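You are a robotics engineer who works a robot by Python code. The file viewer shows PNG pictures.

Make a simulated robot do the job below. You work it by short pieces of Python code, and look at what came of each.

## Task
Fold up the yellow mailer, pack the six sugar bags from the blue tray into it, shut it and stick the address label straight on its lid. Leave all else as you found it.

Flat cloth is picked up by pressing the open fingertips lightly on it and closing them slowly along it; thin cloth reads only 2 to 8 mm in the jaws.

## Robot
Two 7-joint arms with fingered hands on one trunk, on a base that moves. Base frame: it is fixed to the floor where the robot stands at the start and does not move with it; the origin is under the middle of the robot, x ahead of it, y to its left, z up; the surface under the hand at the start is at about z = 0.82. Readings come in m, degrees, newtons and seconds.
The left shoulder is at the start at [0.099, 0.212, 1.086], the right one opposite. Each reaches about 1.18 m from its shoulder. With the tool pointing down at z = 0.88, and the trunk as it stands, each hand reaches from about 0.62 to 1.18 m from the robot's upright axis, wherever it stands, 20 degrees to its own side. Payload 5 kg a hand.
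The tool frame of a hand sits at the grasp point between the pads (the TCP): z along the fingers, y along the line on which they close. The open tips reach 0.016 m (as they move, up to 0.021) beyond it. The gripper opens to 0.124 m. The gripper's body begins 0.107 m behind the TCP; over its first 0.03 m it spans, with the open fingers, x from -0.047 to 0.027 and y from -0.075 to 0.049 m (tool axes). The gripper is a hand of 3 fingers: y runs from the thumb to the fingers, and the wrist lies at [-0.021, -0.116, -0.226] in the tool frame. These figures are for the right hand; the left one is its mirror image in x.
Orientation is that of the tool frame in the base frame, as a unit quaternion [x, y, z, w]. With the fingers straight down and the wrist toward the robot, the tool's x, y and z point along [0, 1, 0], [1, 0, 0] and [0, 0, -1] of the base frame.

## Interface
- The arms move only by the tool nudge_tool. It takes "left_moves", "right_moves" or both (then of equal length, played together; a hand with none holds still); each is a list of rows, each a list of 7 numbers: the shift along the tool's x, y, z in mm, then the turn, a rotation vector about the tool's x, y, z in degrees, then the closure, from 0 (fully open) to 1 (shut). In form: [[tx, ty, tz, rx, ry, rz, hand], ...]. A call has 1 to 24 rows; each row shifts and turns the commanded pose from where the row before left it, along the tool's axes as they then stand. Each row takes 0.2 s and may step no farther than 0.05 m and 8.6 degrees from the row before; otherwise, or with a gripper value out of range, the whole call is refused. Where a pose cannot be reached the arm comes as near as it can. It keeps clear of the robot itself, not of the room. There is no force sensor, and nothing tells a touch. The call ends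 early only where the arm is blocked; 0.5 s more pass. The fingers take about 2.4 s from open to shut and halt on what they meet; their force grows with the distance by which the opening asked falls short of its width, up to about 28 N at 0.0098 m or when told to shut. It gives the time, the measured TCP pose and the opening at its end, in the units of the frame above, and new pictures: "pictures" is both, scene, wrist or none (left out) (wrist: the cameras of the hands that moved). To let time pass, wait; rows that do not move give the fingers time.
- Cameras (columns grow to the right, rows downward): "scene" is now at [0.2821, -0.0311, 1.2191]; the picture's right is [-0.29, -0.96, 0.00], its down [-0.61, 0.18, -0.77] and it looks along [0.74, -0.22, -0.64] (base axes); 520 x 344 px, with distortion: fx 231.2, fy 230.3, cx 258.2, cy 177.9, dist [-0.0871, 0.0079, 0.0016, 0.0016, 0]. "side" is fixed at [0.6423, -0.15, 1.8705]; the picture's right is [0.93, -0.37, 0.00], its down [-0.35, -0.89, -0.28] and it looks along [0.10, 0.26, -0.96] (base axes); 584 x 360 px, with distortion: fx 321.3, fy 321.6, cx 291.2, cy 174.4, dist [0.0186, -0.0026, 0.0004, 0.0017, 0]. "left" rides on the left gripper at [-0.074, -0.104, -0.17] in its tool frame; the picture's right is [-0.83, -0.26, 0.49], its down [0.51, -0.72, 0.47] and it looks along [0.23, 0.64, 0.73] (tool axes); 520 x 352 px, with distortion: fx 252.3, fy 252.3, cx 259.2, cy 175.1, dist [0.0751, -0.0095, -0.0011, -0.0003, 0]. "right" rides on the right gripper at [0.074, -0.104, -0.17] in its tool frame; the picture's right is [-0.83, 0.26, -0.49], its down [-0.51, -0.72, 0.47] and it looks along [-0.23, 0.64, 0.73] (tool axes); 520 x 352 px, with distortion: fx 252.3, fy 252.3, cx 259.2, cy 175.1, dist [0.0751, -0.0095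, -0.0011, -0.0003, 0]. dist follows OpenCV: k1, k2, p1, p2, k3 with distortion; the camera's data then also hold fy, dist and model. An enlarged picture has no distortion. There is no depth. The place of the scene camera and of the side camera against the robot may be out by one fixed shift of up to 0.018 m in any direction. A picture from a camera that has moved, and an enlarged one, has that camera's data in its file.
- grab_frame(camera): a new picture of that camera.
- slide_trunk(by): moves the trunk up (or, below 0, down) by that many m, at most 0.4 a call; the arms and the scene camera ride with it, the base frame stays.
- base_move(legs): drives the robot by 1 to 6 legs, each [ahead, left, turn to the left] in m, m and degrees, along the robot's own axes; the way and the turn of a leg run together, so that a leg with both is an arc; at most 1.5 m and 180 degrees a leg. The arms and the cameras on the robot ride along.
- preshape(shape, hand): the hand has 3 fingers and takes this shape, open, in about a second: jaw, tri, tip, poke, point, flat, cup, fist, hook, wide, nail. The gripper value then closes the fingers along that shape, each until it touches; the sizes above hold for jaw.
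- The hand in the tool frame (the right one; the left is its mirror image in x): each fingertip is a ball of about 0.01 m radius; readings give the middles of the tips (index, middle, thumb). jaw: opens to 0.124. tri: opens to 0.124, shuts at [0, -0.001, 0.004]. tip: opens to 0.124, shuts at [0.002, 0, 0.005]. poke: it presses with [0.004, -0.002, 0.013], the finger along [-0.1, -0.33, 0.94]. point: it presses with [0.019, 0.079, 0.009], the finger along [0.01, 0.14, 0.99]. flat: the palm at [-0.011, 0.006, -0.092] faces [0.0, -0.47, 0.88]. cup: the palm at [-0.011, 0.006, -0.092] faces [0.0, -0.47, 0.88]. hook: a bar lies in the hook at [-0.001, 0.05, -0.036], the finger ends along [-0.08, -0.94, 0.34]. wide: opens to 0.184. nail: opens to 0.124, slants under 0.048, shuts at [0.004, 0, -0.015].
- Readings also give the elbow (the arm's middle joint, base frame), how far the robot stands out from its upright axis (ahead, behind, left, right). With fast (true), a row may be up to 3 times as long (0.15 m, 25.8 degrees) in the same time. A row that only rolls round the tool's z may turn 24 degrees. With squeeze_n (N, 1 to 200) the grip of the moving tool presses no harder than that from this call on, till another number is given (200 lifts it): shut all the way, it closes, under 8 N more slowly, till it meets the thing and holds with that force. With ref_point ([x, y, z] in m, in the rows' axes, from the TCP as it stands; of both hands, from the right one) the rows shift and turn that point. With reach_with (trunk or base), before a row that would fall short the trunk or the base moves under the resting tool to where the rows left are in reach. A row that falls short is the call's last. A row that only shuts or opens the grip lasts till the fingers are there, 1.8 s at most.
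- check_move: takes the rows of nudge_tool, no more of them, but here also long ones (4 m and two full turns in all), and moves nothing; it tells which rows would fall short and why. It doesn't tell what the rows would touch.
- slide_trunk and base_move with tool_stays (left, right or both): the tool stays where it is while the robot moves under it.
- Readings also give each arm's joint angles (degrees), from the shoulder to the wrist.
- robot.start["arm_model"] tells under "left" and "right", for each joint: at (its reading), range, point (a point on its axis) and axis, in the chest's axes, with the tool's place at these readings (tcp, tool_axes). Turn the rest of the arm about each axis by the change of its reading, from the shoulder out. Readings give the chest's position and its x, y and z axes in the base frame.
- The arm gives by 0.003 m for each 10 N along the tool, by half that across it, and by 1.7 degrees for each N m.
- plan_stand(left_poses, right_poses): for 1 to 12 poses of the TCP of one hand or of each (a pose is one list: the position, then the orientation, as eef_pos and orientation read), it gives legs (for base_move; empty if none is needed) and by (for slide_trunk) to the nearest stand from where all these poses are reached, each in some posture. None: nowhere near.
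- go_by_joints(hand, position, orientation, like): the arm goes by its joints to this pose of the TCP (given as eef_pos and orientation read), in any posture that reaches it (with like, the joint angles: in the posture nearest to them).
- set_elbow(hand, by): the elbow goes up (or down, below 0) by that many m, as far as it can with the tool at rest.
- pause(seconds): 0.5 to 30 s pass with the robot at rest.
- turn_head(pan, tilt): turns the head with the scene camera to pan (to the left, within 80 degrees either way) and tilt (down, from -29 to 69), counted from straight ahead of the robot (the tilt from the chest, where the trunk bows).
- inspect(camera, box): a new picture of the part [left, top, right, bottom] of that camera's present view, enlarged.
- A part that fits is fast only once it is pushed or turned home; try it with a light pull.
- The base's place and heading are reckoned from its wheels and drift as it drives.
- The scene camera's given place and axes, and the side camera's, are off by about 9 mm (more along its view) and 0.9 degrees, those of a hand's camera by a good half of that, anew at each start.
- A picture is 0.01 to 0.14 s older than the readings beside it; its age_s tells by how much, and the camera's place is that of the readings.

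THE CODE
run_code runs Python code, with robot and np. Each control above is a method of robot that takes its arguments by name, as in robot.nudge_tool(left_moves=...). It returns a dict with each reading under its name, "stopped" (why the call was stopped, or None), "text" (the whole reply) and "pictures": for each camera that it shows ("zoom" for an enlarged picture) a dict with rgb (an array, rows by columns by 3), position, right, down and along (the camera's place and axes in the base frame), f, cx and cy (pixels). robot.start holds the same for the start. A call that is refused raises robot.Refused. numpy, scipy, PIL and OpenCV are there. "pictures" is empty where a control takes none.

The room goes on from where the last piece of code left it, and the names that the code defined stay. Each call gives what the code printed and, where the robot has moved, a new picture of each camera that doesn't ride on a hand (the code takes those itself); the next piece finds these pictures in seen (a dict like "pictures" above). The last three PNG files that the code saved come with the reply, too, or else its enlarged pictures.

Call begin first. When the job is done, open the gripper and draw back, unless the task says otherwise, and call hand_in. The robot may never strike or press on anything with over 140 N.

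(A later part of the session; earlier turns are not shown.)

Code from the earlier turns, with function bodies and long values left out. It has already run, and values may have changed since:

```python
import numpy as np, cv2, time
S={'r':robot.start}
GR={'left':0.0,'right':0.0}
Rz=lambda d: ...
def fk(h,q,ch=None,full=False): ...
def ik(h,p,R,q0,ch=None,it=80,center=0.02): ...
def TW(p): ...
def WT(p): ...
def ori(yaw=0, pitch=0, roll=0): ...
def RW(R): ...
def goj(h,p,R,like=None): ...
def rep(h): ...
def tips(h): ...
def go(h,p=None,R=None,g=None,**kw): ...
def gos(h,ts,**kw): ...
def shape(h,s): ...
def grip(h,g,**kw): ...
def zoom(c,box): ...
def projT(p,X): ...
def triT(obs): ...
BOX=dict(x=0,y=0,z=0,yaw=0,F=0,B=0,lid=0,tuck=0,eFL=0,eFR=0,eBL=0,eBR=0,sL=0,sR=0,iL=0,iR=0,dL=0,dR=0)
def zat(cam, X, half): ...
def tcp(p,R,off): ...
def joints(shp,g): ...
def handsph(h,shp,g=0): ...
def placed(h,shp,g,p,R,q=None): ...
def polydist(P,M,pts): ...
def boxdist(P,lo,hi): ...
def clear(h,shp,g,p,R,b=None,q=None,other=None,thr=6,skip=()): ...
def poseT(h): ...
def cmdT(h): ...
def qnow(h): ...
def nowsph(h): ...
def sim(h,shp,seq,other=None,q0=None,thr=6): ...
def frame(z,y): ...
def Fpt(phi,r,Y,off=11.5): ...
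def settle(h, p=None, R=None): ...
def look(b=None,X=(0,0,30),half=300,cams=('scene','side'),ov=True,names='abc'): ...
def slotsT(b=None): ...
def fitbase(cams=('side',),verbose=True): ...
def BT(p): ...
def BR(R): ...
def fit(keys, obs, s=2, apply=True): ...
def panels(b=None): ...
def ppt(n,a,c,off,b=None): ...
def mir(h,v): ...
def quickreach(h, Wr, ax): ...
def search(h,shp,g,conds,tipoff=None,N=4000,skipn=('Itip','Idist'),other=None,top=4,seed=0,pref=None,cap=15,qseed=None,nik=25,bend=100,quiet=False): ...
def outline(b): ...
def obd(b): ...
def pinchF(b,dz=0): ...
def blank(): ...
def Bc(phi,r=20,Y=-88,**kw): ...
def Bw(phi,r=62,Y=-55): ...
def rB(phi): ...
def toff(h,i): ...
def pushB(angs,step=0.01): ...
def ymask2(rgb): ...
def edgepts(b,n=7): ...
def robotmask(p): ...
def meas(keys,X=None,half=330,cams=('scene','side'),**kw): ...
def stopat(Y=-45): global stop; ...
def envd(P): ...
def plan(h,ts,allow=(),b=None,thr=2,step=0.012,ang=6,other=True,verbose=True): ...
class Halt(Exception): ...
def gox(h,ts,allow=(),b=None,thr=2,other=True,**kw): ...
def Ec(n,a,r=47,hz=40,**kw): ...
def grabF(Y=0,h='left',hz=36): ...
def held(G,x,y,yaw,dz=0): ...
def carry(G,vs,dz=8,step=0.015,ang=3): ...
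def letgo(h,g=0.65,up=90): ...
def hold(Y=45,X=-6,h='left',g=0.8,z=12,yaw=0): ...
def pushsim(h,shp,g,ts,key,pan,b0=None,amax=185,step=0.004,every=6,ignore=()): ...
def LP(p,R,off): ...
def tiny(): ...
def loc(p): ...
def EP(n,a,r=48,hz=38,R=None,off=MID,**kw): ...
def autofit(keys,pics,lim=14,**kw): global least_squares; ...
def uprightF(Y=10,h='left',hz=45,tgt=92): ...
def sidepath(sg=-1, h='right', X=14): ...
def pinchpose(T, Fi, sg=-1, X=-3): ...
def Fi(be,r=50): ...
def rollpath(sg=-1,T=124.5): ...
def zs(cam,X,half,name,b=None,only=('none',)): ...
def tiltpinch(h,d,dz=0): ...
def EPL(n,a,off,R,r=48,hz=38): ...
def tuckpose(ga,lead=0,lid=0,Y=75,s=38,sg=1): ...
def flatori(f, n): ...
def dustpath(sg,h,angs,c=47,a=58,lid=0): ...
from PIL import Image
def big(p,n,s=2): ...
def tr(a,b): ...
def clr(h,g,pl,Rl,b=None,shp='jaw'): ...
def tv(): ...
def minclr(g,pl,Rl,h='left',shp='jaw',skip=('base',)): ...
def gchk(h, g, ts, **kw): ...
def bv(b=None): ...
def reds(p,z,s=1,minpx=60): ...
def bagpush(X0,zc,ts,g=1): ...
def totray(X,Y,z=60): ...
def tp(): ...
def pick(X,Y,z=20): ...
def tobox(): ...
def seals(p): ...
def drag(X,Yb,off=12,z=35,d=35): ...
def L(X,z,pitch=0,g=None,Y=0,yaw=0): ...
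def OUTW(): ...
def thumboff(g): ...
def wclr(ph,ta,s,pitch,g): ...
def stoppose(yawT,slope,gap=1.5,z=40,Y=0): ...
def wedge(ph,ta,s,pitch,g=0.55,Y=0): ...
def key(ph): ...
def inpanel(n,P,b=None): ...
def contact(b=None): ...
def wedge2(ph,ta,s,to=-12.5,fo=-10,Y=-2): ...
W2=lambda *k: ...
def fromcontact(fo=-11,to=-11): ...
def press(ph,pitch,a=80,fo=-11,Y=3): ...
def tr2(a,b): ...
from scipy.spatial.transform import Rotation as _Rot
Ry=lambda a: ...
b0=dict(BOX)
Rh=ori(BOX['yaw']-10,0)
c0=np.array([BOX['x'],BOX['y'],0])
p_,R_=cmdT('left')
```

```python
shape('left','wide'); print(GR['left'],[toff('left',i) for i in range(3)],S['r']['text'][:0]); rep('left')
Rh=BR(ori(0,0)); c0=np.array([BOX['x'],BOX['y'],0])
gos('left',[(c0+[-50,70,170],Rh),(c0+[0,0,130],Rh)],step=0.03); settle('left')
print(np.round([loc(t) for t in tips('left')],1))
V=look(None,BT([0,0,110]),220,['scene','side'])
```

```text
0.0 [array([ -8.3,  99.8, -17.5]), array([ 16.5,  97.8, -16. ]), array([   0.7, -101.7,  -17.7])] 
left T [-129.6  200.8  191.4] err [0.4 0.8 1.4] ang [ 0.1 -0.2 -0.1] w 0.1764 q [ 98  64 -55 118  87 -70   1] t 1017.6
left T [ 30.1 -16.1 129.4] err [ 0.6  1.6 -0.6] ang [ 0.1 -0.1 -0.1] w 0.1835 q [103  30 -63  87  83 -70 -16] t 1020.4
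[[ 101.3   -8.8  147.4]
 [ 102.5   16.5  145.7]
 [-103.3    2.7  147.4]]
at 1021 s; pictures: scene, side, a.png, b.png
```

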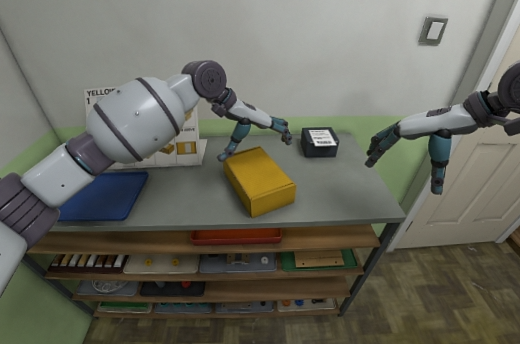

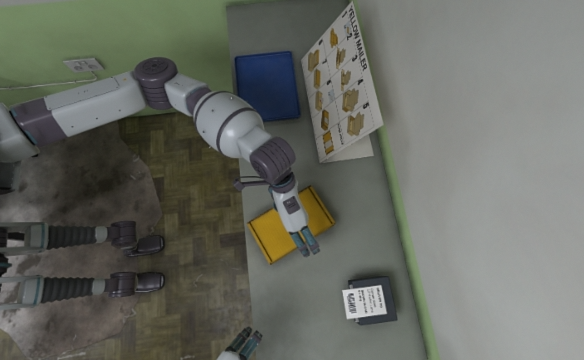

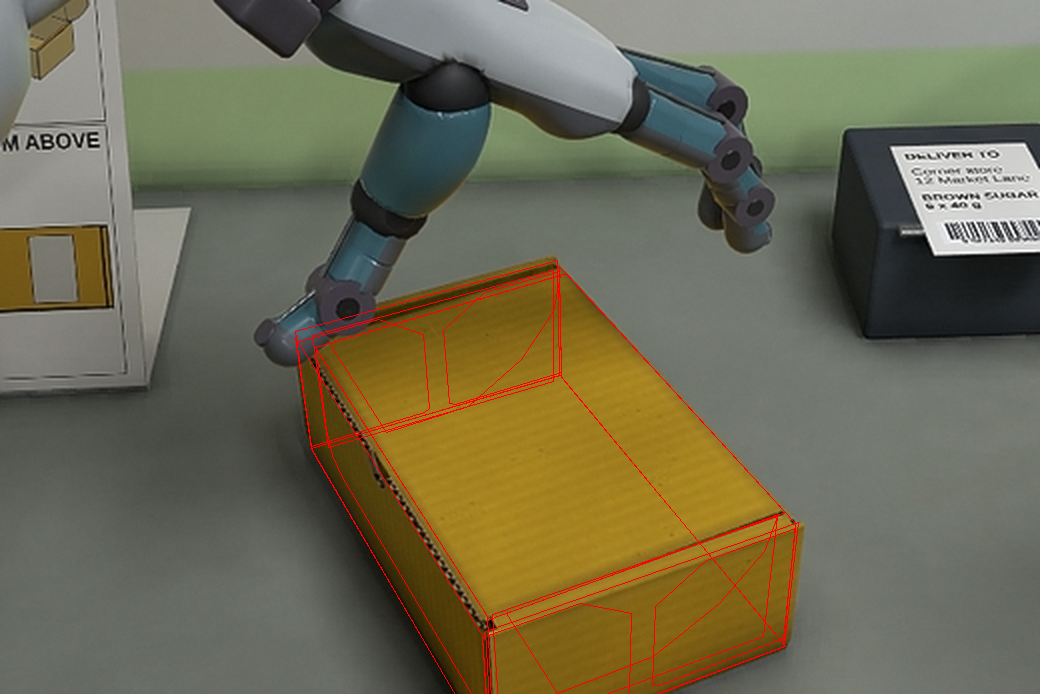

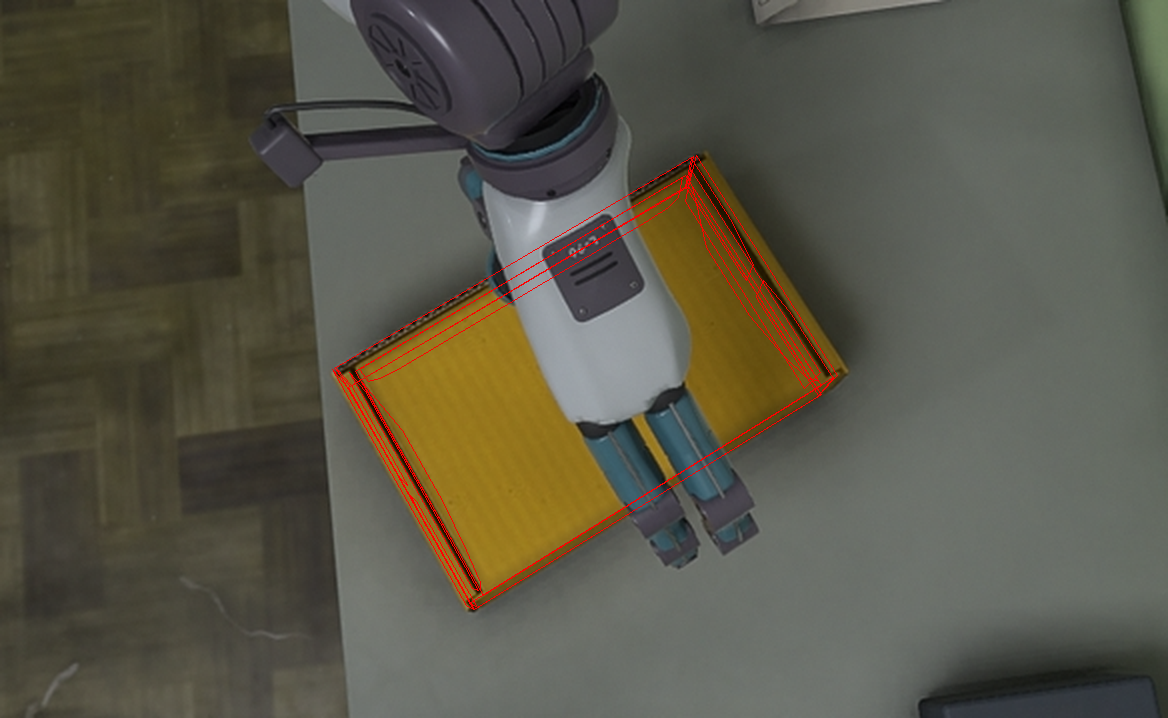

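```python
gos('left',[([-130,200,190],ori(-50,0))],step=0.035); shape('left','jaw')
def TOP(yaw,al):
    a=np.radians(al); return Rz(yaw)*frame([np.cos(a),0,-np.sin(a)],[-np.sin(a),0,-np.cos(a)])
for like in ([102,47,-84,96,28,-54,-112],[102,47,-84,96,-152,54,68]):
    q=like; print()
    for p,R in [([60,-264,120],TOP(0,8)),([160,-264,76],TOP(0,4)),([60,-264,130],TOP(0,4)),([0,-100,160],TOP(-30,10)),(BT([-45,-20,150]),TOP(-66,15)),(BT([-45,-20,112]),TOP(-66,24)),(BT([-120,-20,112]),TOP(-66,24))]:
        q,e,m=ik('left',TW(p),RW(R),q,it=120); _,_,JP,_=fk('left',q,None,True); print(np.round(p),np.round(q),round(e,4),round(m),'elbow',np.round(WT(JP[3])))
```

```text
left T [-130.6  200.8  191.7] err [-0.6  0.8  1.7] ang [-0.2  0.3 -0.1] w 0.1834 q [ 99  63 -56 118  87 -70   1] t 1023.5

[  60 -264  120] [113.  -2. -92.  81.  37. -83. -93.] 0.0 21 elbow [-237.  147.  295.]
[ 160 -264   76] [ 106.   -6.  -87.   62.   27.  -72. -103.] 0.0 17 elbow [-254.  110.  240.]
[  60 -264  130] [112.  -1. -92.  82.  32. -84. -92.] 0.0 22 elbow [-238.  149.  288.]
[   0 -100  160] [ 116.   31.  -90.  113.   48.  -64. -119.] 0.0 31 elbow [-284.  414.  323.]
[ -7.  15. 150.] [ 108.   48.  -78.  107.   89.  -57. -172.] 0.111 0 elbow [-373.  531.  291.]
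[ -7.  15. 112.] [ 113.   45.  -86.  104.   88.  -61. -172.] 0.0977 0 elbow [-352.  512.  312.]
[-38.  84. 112.] [ 108.   54.  -80.  110.   88.  -63. -172.] 0.1226 0 elbow [-406.  563.  298.]

[  60 -264  120] [ 124.   -3. -105.   81. -131.   75.   96.] 0.0 20 elbow [-234.  135.  376.]
[ 160 -264   76] [ 119.   -8. -108.   62. -136.   63.   90.] 0.0 15 elbow [-242.   98.  330.]
[  60 -264  130] [ 125.   -3. -107.   82. -135.   75.   99.] 0.0 20 elbow [-235.  134.  382.]
[   0 -100  160] [ 114.   31.  -88.  113. -132.   66.   59.] 0.0 31 elbow [-285.  414.  310.]
[ -7.  15. 150.] [105.  48. -74. 107. -93.  59. -11.] 0.0 37 elbow [-373.  527.  274.]
[ -7.  15. 112.] [108.  45. -78. 104. -95.  65.  -9.] 0.0 40 elbow [-353.  508.  283.]
[-38.  84. 112.] [105.  53. -76. 109. -93.  66. -12.] 0.0 35 elbow [-406.  559.  282.]
at 1024 s; pictures: scene, side
```

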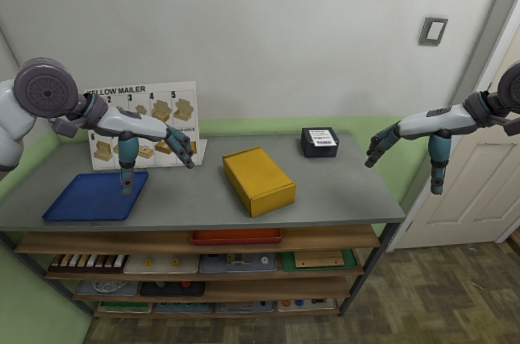

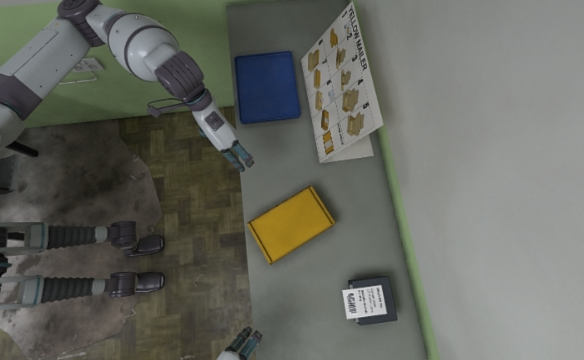

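```python
gox('right',[([-230,-540,220],ori(35,0))],step=0.035)
gox('left',[([-130,160,300],ori(-50,15),0.8)],step=0.035)
q,e,m=ik('left',TW([-90,130,290]),RW(TOP(-50,15)),[105,48,-74,107,-93,59,-11],it=120); print(np.round(q),e,m)
r=goj('left',[-90,130,290],TOP(-50,15),like=q); print(r['stopped']); rep('left')
```

```text
right T [-232.3 -540.2  223. ] err [-2.3 -0.2  3. ] ang [ 0.3  0.1 -0.4] w 0.1211 q [ 78 103 -43 113 115 -56 -25] t 1026.4
left T [-129.2  160.5  301.8] err [0.8 0.5 1.8] ang [ 0.2  0.2 -0.2] w 0.0548 q [102  64 -49 121  91 -63   5] t 1027.9
[112.  64. -65. 124. -91.  69.  10.] 7.727693809890849e-16 20.204739610706085
None
left T [-89.1 130.4 290.1] err [0. 0. 0.] ang [0. 0. 0.] w 0.0238 q [111  64 -64 124 -91  68  10] t 1033.5
at 1034 s; pictures: scene, side
```

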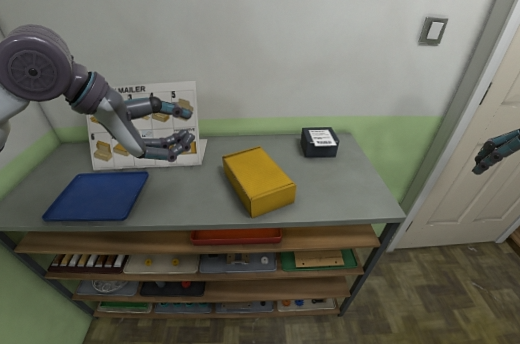

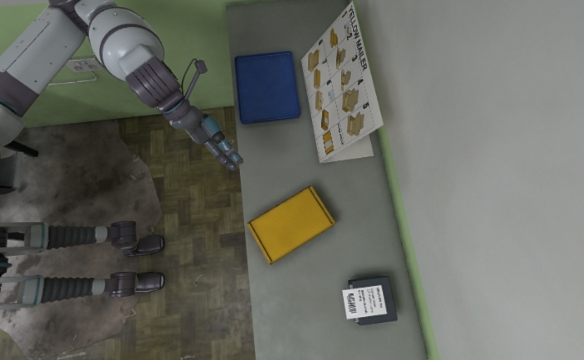

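```python
RL=TOP(0,4)
gox('left',[([0,-100,210],TOP(-25,10)),([90,-262,130],RL)],step=0.03); settle('left')
gox('left',[([115,-262,84],RL)],step=0.015); settle('left'); rep('left'); tp()
LAB=np.array([[153.8,-226.4,75.5],[153.8,-302,75.5],[267.1,-301.9,75.8],[267.1,-226.3,75.8]])
from PIL import ImageDraw
def ovl(p,name,polys=(),pts=()):
    im=Image.fromarray(p['rgb']); im=im.resize((im.width*2,im.height*2),Image.BICUBIC); d=ImageDraw.Draw(im)
    for P_ in polys:
        uv=2*projT(p,np.array(P_,float))+0.5; d.line([tuple(u) for u in np.vstack([uv,uv[:1]])],fill=(255,0,0))
    for X_ in pts:
        u=2*projT(p,np.array([X_],float))[0]+0.5; d.ellipse([u[0]-3,u[1]-3,u[0]+3,u[1]+3],outline=(0,255,0))
    im.save(name)
ovl(zoom('left',[110,90,450,320]),'a.png',[LAB],tips('left')); ovl(zat('side',[170,-262,80],120),'b.png',[LAB],tips('left')); ovl(zat('scene',[150,-262,70],110),'c.png',[LAB],tips('left'))
```

```text
left T [  88.7 -261.2  128.7] err [-1.3  0.8 -1.3] ang [ 0.2 -0.   0.2] w 0.0238 q [ 111   -2  -89   78 -149   82   84] t 1037.2
left T [ 114.8 -262.    84.5] err [-0.2  0.   0.5] ang [-0.   0.   0.3] w 0.0238 q [ 108   -3  -91   72 -151   77   84] t 1039.7
left T [ 115.  -262.8   83.4] err [ 0.  -0.8 -0.6] ang [-0.1  0.1  0.2] w 0.0238 q [ 108   -3  -91   72 -151   76   83] t 1040.7
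   tips [[118.4, -255.0, 60.8], [118.3, -278.5, 61.2], [120.5, -262.7, 106.2]]
at 1041 s; pictures: scene, side, a.png, b.png, c.png
```

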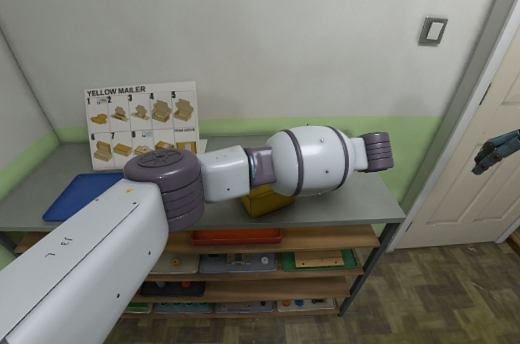

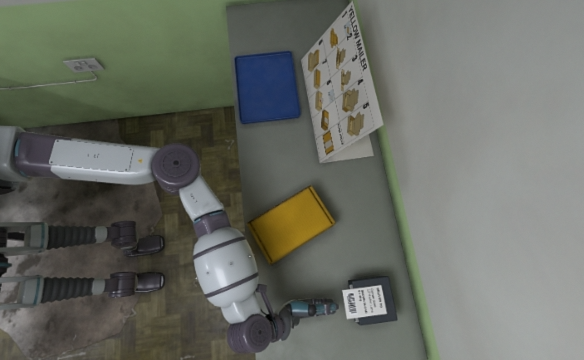

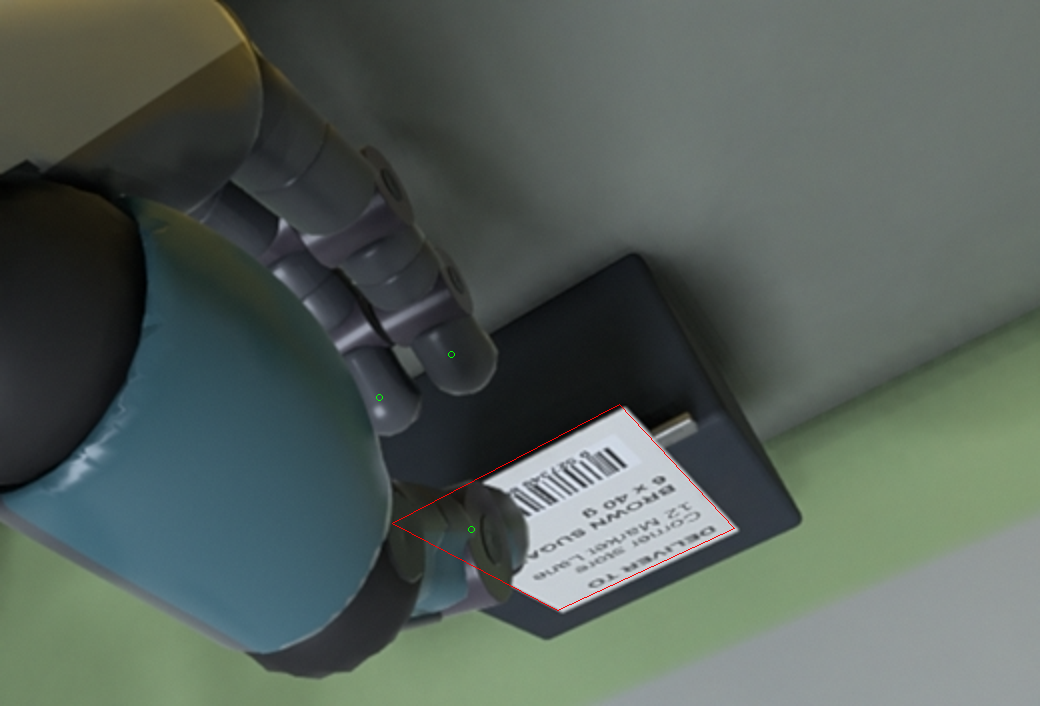

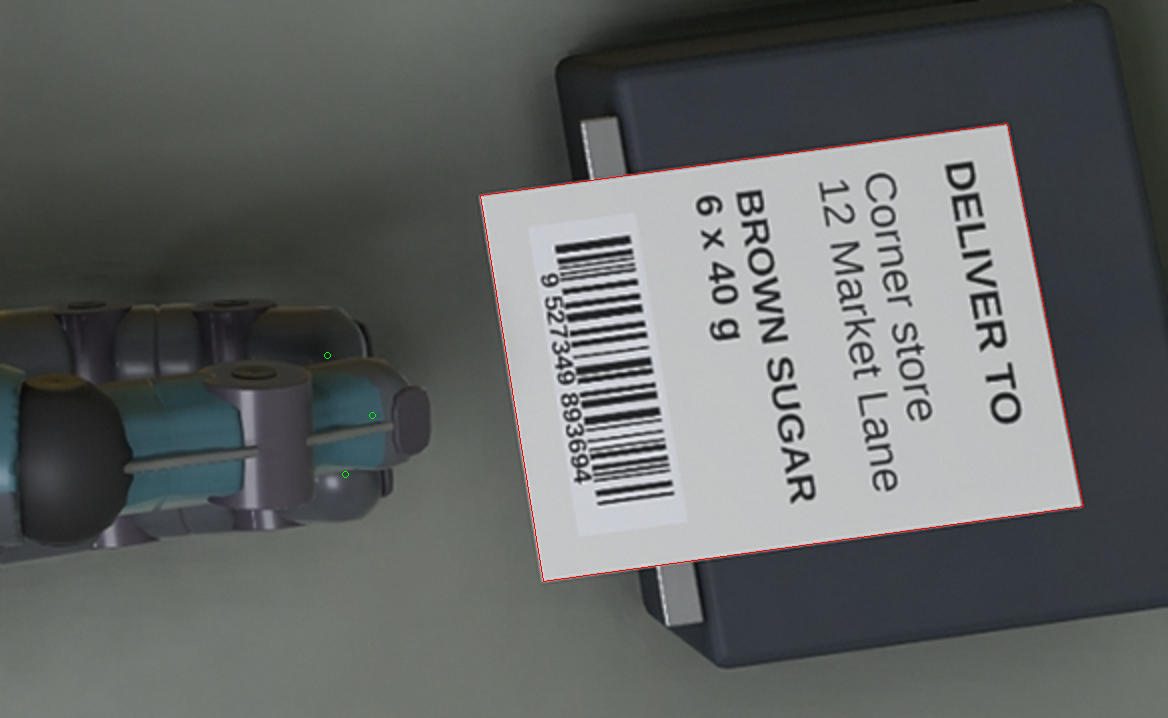

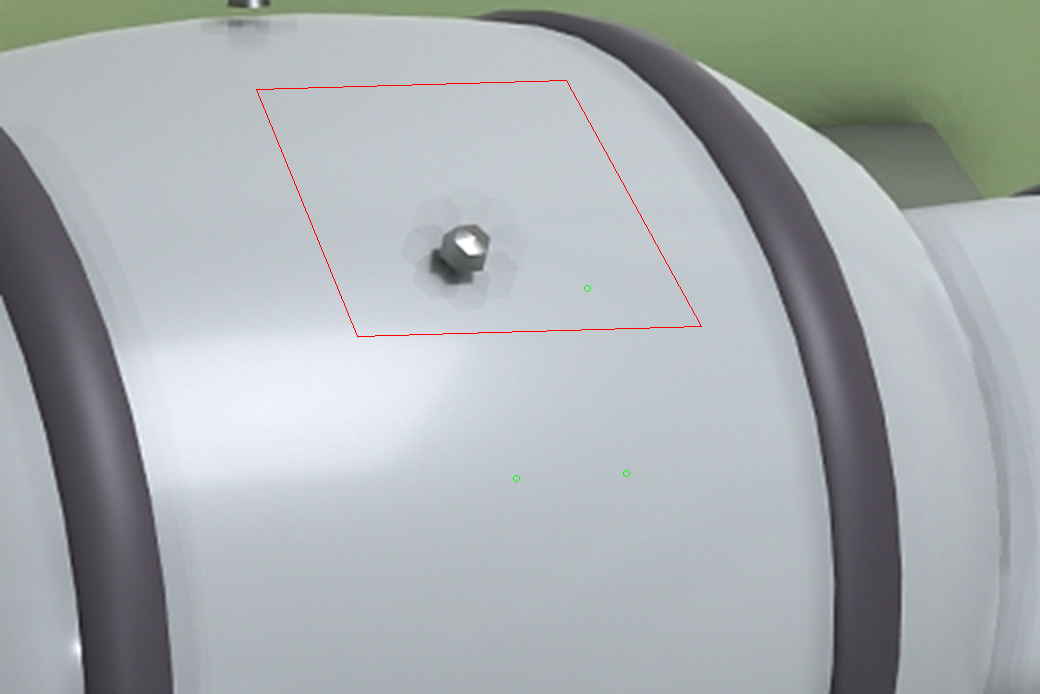

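```python
RL=TOP(0,3)
gos('left',[([135,-262,76],RL)],step=0.008); settle('left')
gos('left',[([160.5,-262,76],RL)],step=0.006); tp()
ovl(zoom('left',[110,90,450,320]),'a.png',[LAB],tips('left'))
grip('left',0.92,squeeze_n=15); tp()
grip('left',1,squeeze_n=15); rep('left'); tp()
ovl(zoom('left',[110,90,450,320]),'c.png',[LAB],tips('left')); ovl(zat('side',[200,-262,80],120),'b.png',[LAB],tips('left'))
```

```text
left T [ 134.9 -263.5   75.4] err [-0.1 -1.5 -0.6] ang [-0.1  0.2 -0.4] w 0.0238 q [ 108   -4  -91   68 -152   73   82] t 1041.6
left T [ 160.6 -261.2   76. ] err [0.1 0.8 0. ] ang [-0.1  0.2  0.3] w 0.0238 q [ 108   -6  -90   62 -151   70   80] t 1044.0
   tips [[164.3, -253.3, 53.4], [164.3, -276.8, 53.9], [165.8, -261.0, 98.8]]
   tips [[164.4, -253.3, 61.6], [164.8, -276.6, 61.5], [165.9, -261.5, 91.0]]
left T [ 160.7 -261.3   75.9] err [ 0.2  0.7 -0.1] ang [-0.   0.2  0.3] w 0.0 q [ 108   -6  -90   62 -151   70   80] t 1046.1
   tips [[164.9, -252.5, 68.9], [164.4, -277.7, 66.4], [163.8, -261.1, 84.1]]
at 1046 s; pictures: scene, side, a.png, c.png, b.png
```

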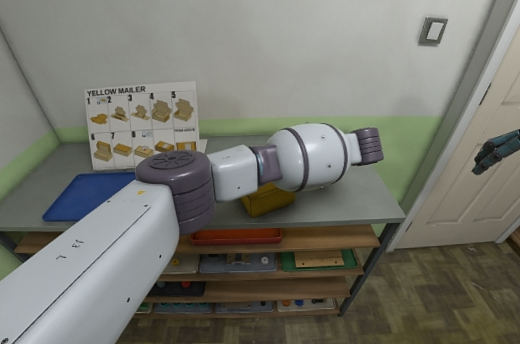

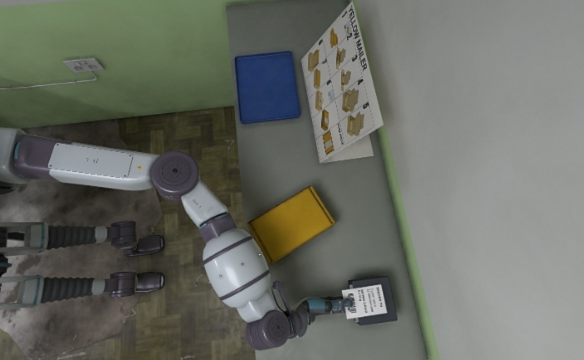

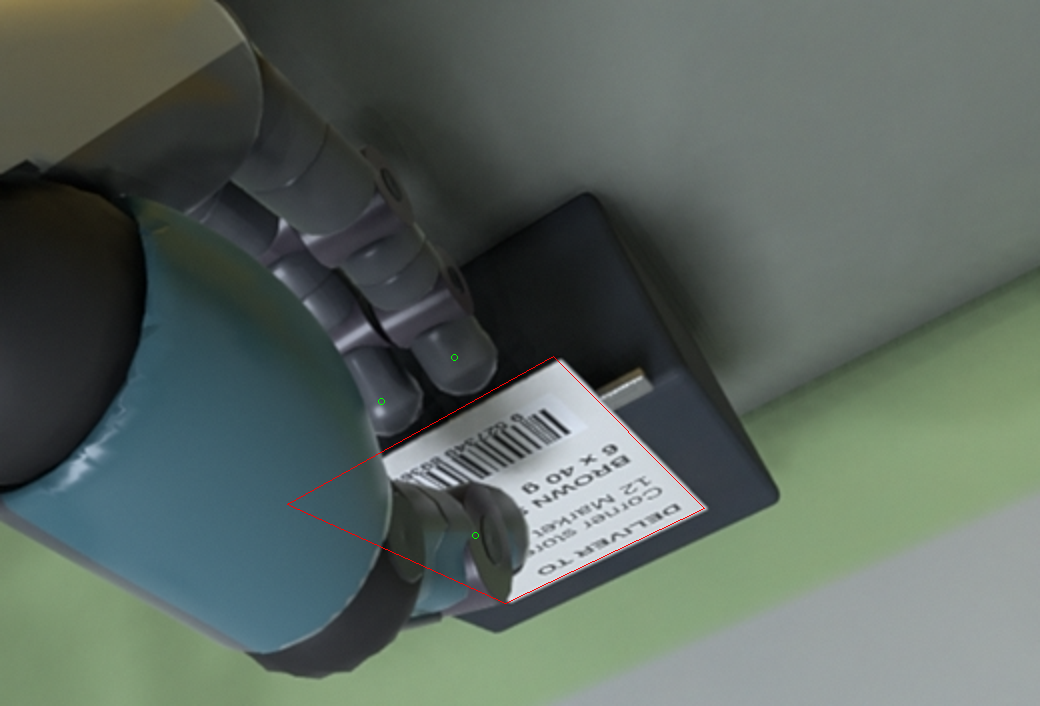

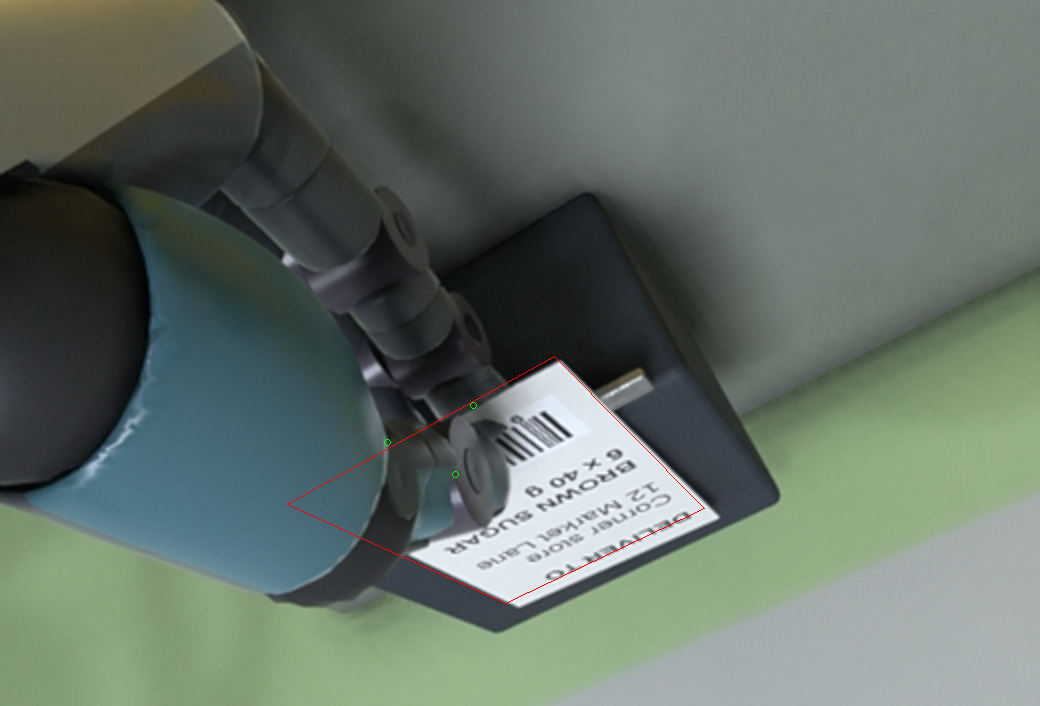

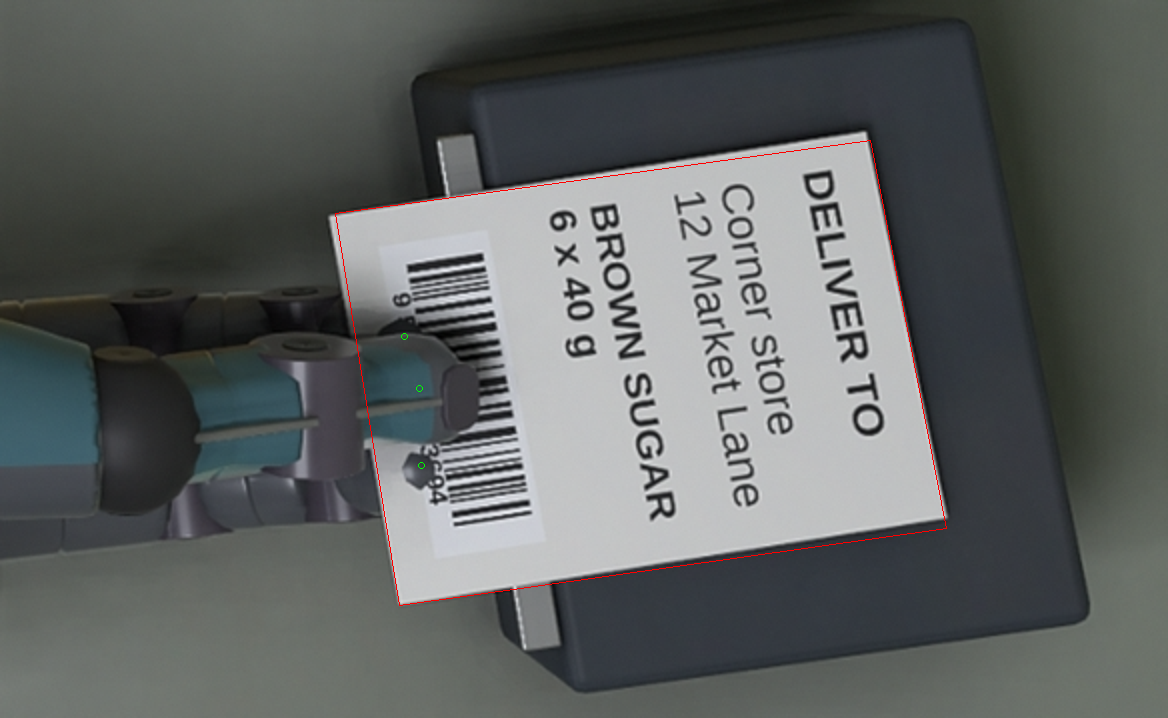

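```python
gos('left',[([156,-262,80],RL),([145,-262,90],RL)],step=0.003)
gos('left',[([110,-262,115],RL)],step=0.008); tp()
pw_=zoom('left',[110,90,450,320]); ovl(pw_,'a.png',[],tips('left')); ps2=zat('side',[190,-262,100],140); ovl(ps2,'b.png',[LAB],tips('left'))
```

```text
left T [ 146.9 -262.2   90.6] err [ 1.9 -0.2  0.6] ang [-0.1  0.3  0. ] w 0.0 q [ 108   -4  -90   66 -151   73   81] t 1048.0
left T [ 111.7 -260.6  115.2] err [1.7 1.4 0.2] ang [-0.   0.1  0.2] w 0.0 q [ 110   -2  -90   74 -150   78   84] t 1049.7
   tips [[115.4, -251.8, 108.2], [115.0, -276.4, 107.2], [114.4, -259.5, 122.4]]
at 1050 s; pictures: scene, side, a.png, b.png
```

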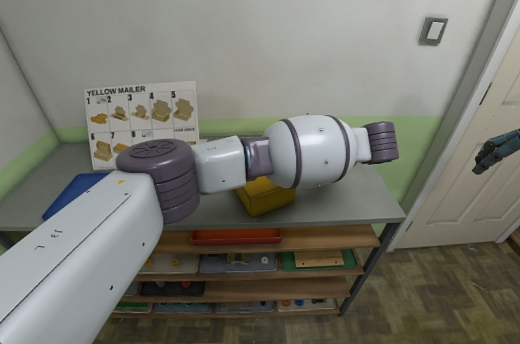

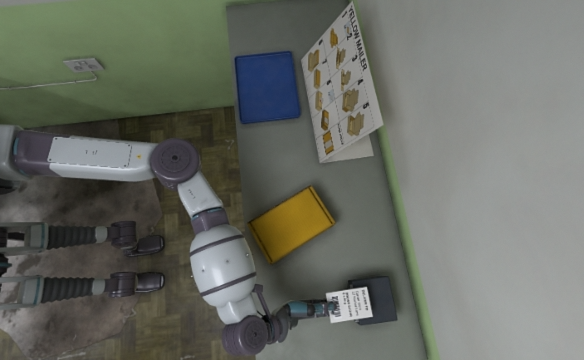

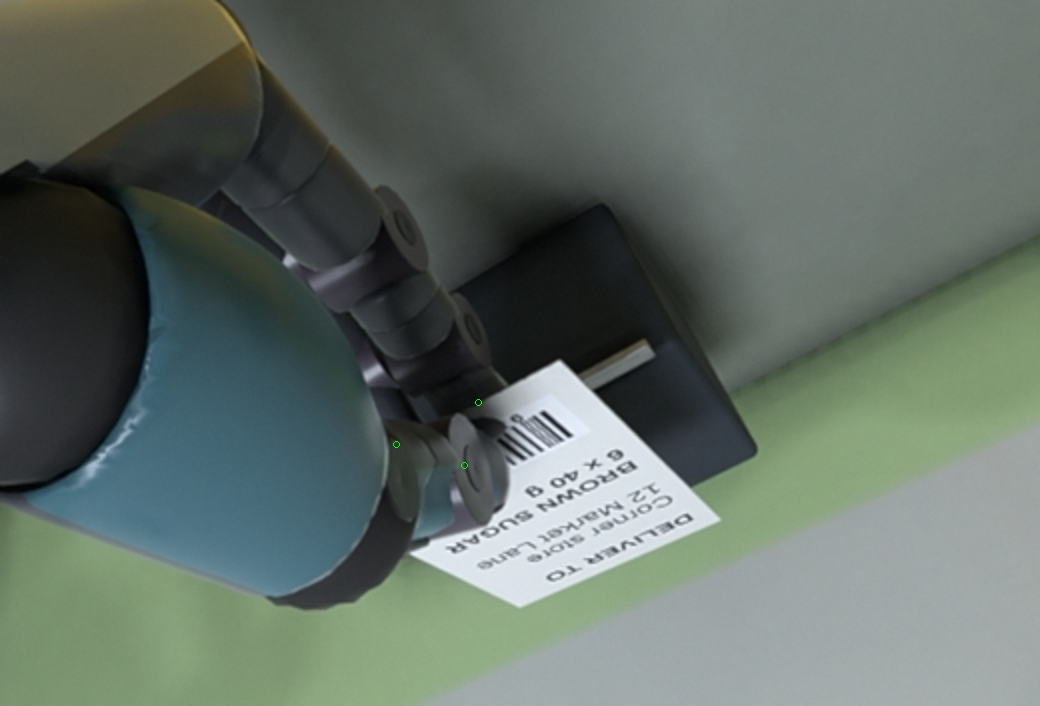

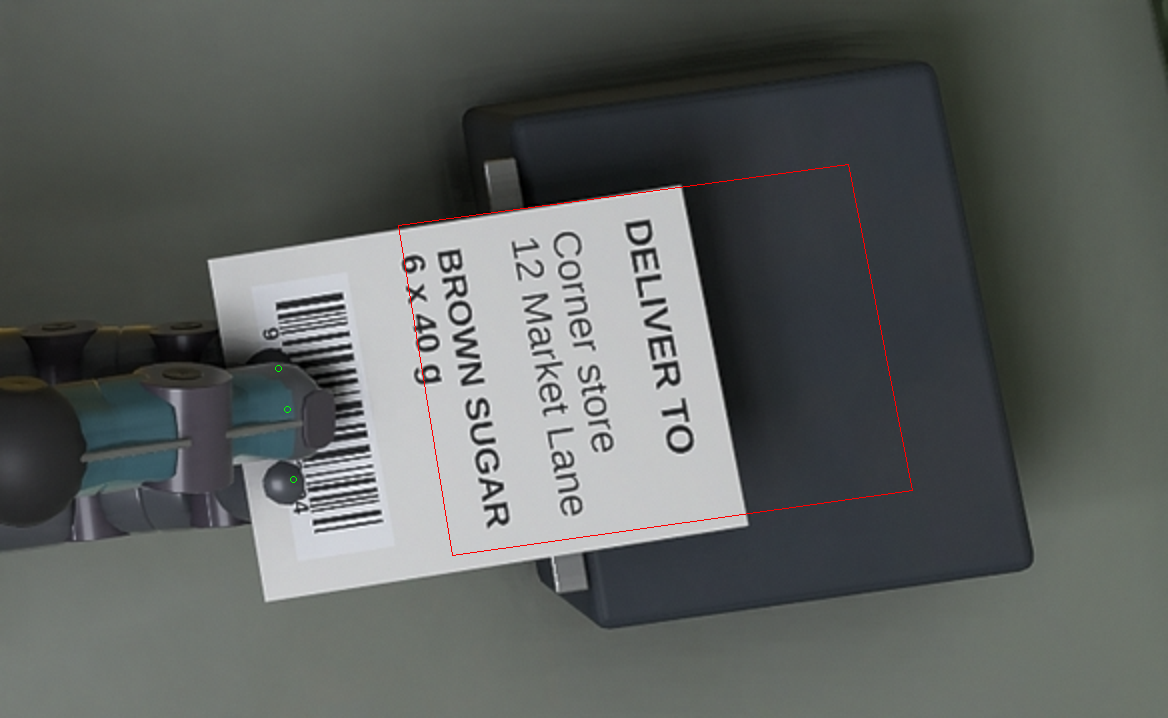

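```python
from scipy.optimize import least_squares
LL,LW=113.4,75.7
LC=np.array([[-LL/2,LW/2,0],[-LL/2,-LW/2,0],[LL/2,-LW/2,0],[LL/2,LW/2,0]])  # nL,nR,fR,fL
def fitlab(obs,p0,R0):
    def res(x):
        C=(_Rot.from_rotvec(x[3:])*R0).apply(LC)+p0+x[:3]; out=[]
        for p,d in obs:
            dist=np.linalg.norm(TW(p0)-p['position'])*1000
            for i,u in d.items(): out+=list((projT(p,C[i:i+1])[0]-(np.array(u)-0.5)/2)*dist/p['f'])
        return np.array(out)
    r=least_squares(res,np.zeros(6)); print('res mm',np.round(r.fun,1))
    return p0+r.x[:3],_Rot.from_rotvec(r.x[3:])*R0
lp,lR=fitlab([(pw_,{0:(559,361),3:(720,520),2:(520,607)}),(ps2,{0:(208,260),1:(265,602),2:(748,525),3:(681,185)})],np.array([160,-262,116.]),Rz(0))
print(np.round(lp,1),np.round(lR.as_euler('ZYX',degrees=True),2))
pt,Rt=poseT('left'); LOFF=Rt.inv().apply(lp-pt); LR=Rt.inv()*lR; print(np.round(LOFF,1))
```

```text
res mm [ 0.4 -0.3  0.9 -0.3 -0.5 -0.2 -0.2  0.1  0.   0.5  0.2  0.3  0.   0. ]
[ 159.  -261.8  118.5] [ 1.34 -1.87  2.68]
[ 1.3 -5.9 47.1]
at 1050 s; pictures: none, as the robot has not moved
```

```python
def labpose(al,dz=0,X=58.3,Y=-20,yaw=0,z=73.2):
    # hand pose that puts the label's far edge at box-local (X,Y,z+dz), tilted al degrees
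    Rl=BR(Rz(yaw)*Ry(al)); c=BT([X,Y,z+dz])-Rl.apply([LL/2,0,0]); R=Rl*LR.inv(); return c-R.apply(LOFF),R
for al in (16,19,22,25,28):
    p,R=labpose(al); o=[]
    for g in (1,0.9):
        N,P,Rr=placed('left','jaw',g,p,R); d={n:polydist(P,*v)-Rr for n,v in panels().items() if n in('lid','F')}
        o.append({n:(round(float(v.min()),1),str(N[v.argmin()])) for n,v in d.items()})
    print(al,np.round(loc(p)),o)
pe,Re=labpose(22,40)
way=[([40,-200,165],TOP(-10,6)),([-10,-80,185],TOP(-40,12)),(pe,Re)]
print(plan('left',way))
```

```text
16 [-42. -18. 100.] [{'F': (-1.3, 'Mmid'), 'lid': (3.1, 'Mmid')}, {'F': (-6.2, 'Mmid'), 'lid': (-2.1, 'Mmid')}]
19 [-41. -18. 105.] [{'F': (4.5, 'Mmid'), 'lid': (9.1, 'Mmid')}, {'F': (-0.1, 'Mmid'), 'lid': (4.1, 'Mmid')}]
22 [-39. -18. 110.] [{'F': (10.9, 'Mmid'), 'lid': (15.3, 'Mmid')}, {'F': (6.6, 'Mmid'), 'lid': (10.5, 'Mmid')}]
25 [-37. -18. 115.] [{'F': (17.5, 'Mmid'), 'lid': (21.6, 'Mmid')}, {'F': (13.3, 'Mmid'), 'lid': (16.9, 'Mmid')}]
28 [-35. -18. 120.] [{'F': (24.0, 'Mprox'), 'lid': (27.8, 'Mmid')}, {'F': (20.0, 'Mmid'), 'lid': (23.2, 'Mmid')}]
left plan: n=29 ok | near 
True
at 1050 s; pictures: scene, side
```

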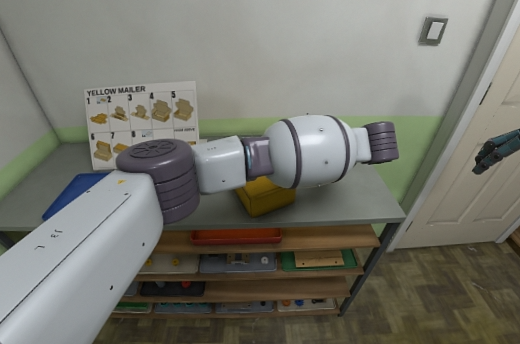

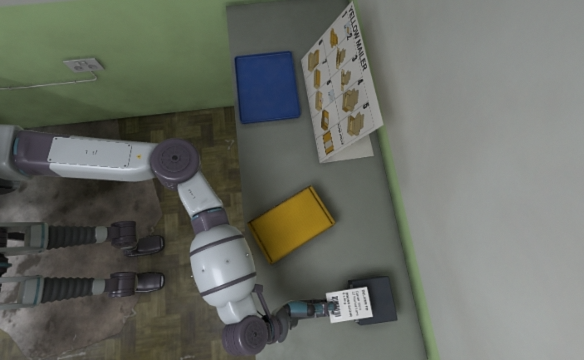

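```python
AL=21
gos('left',way[:2]+[labpose(AL,45)],step=0.02,ang=4); settle('left'); gos('left',[labpose(AL,12)],step=0.008)
def labnow():
    pt,Rt=poseT('left'); return (Rt*LR).apply(LC)+pt+Rt.apply(LOFF)
print(np.round([loc(c) for c in labnow()],1))
TGT=np.array([BT([1.6+c[0],-20+c[1],72.5]) for c in LC])
v1=zat('side',BT([0,0,75]),150); v2=zat('scene',BT([0,-10,80]),130); v3=zoom('left',[150,110,490,340])
for v,n in zip((v1,v2,v3),'abc'): ovl(v,n+'.png',[labnow(),TGT])
```

```text
left T [ -1.8  12.4 154.2] err [1.1 1.2 0.4] ang [-0.4 -0.3  0.2] w 0.0 q [118  44 -86 102 -85  66  -9] t 1054.5
left T [ -4.4  11.  120.7] err [-1.6 -0.2 -0.1] ang [ 0.1  0.1 -0.2] w 0.0 q [116  44 -87 102 -86  64  -9] t 1057.0
[[-47.9  16.4 125.8]
 [-48.2 -59.3 125.9]
 [ 57.6 -59.8  85. ]
 [ 57.9  15.9  84.9]]
at 1057 s; pictures: scene, side, a.png, b.png, c.png
```

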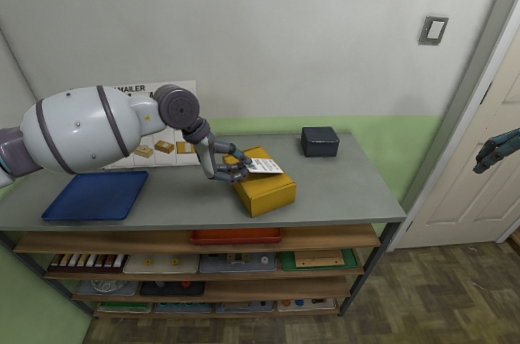

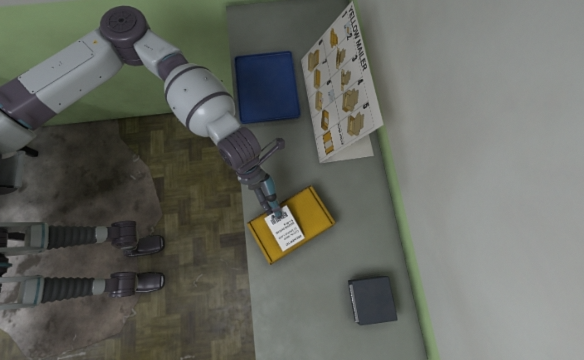

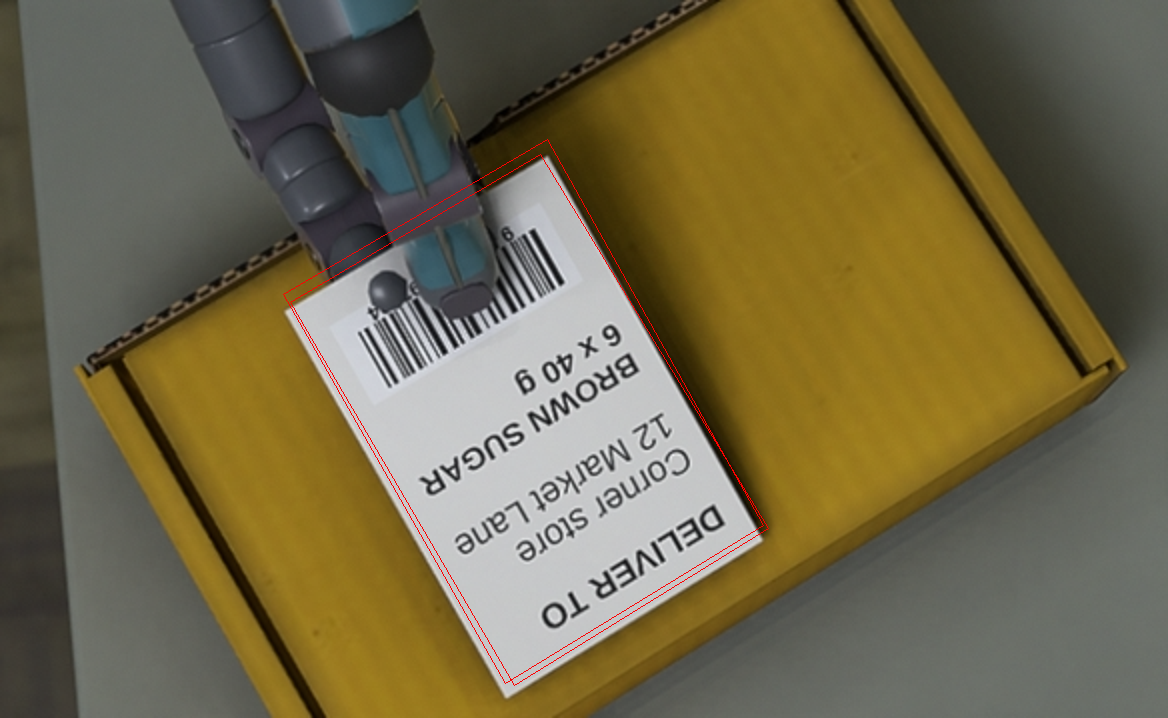

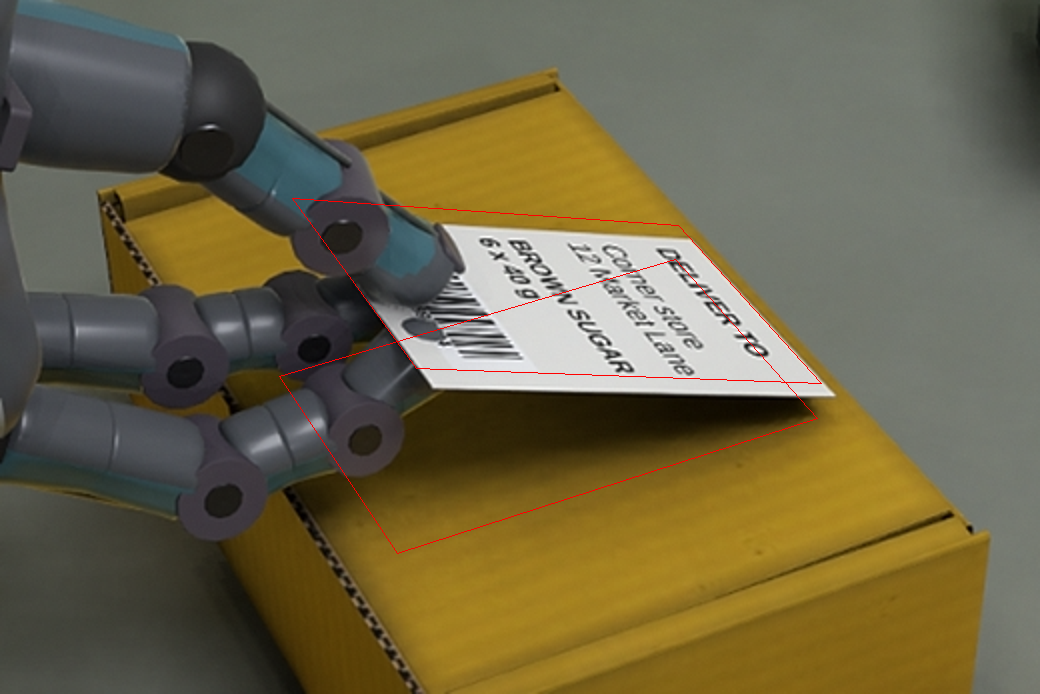

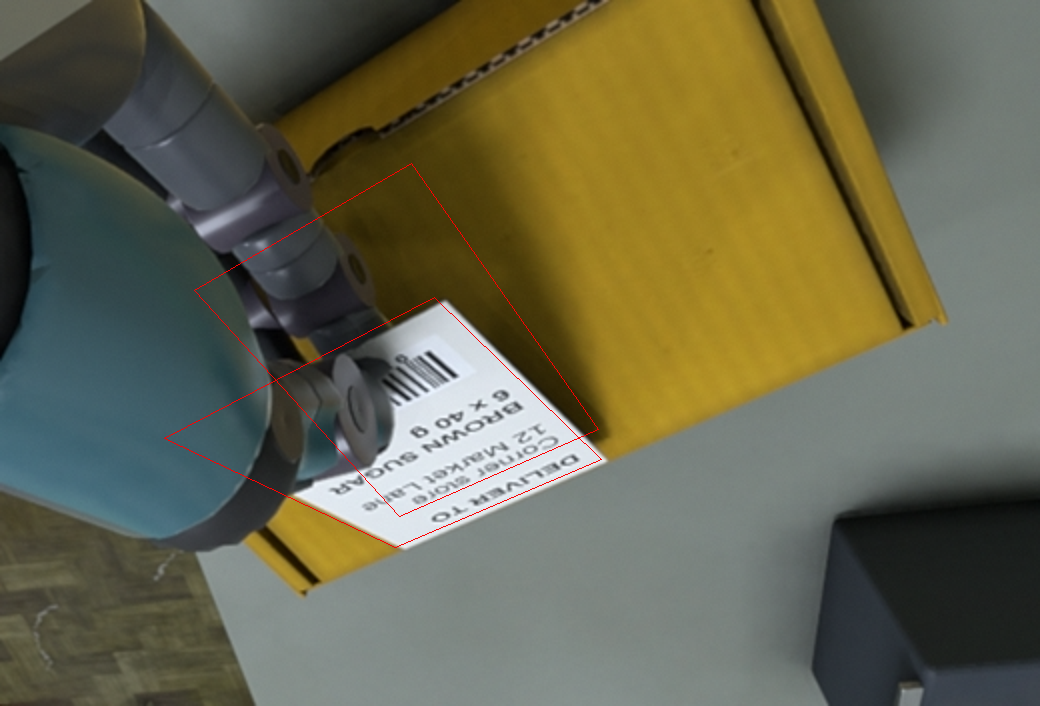

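```python
C=labnow()
lp,lR=fitlab([(v1,{0:(548,155),1:(286,311),2:(508,699),3:(763,540)}),(v2,{1:(433,389),2:(835,396),3:(690,239)}),(v3,{0:(443,300),3:(607,461),2:(404,550)})],C.mean(0),poseT('left')[1]*LR)
print(np.round([loc(c) for c in lR.apply(LC)+lp],1), np.round((Rz(-BOX['yaw'])*lR).as_euler('ZYX',degrees=True),2))
pt,Rt=poseT('left'); print(np.round(LOFF,1),np.round(Rt.inv().apply(lp-pt),1),np.round((LR.inv()*Rt.inv()*lR).as_rotvec(degrees=True),1))
u1=zat('side',BT([0,0,72]),185); u2=zat('scene',BT([0,0,72]),165)
LID=np.array([BT(p) for p in [(-65.5,103,70.7),(-65.5,-103,70.7),(70,-103,73),(70,103,73)]])
ovl(u1,'a.png',[LID]); ovl(u2,'b.png',[LID]); tiny()
```

```text
res mm [ 0.9  0.3  0.5  0.1  0.6  0.1  1.3  0.4 -0.  -0.9  0.2 -0.5  0.5 -1.3 -1.7 -0.5 -1.4 -0.2 -1.6 -1.4]
[[-44.5  15.4 121.3]
 [-44.9 -60.3 120.8]
 [ 61.3 -60.6  81.1]
 [ 61.7  15.1  81.6]] [-0.14 20.5   0.44]
[ 1.3 -5.9 47.1] [ 2.  -3.7 52.1] [ 0.5 -0.6  0.1]
at 1057 s; pictures: a.png, b.png, t.png
```

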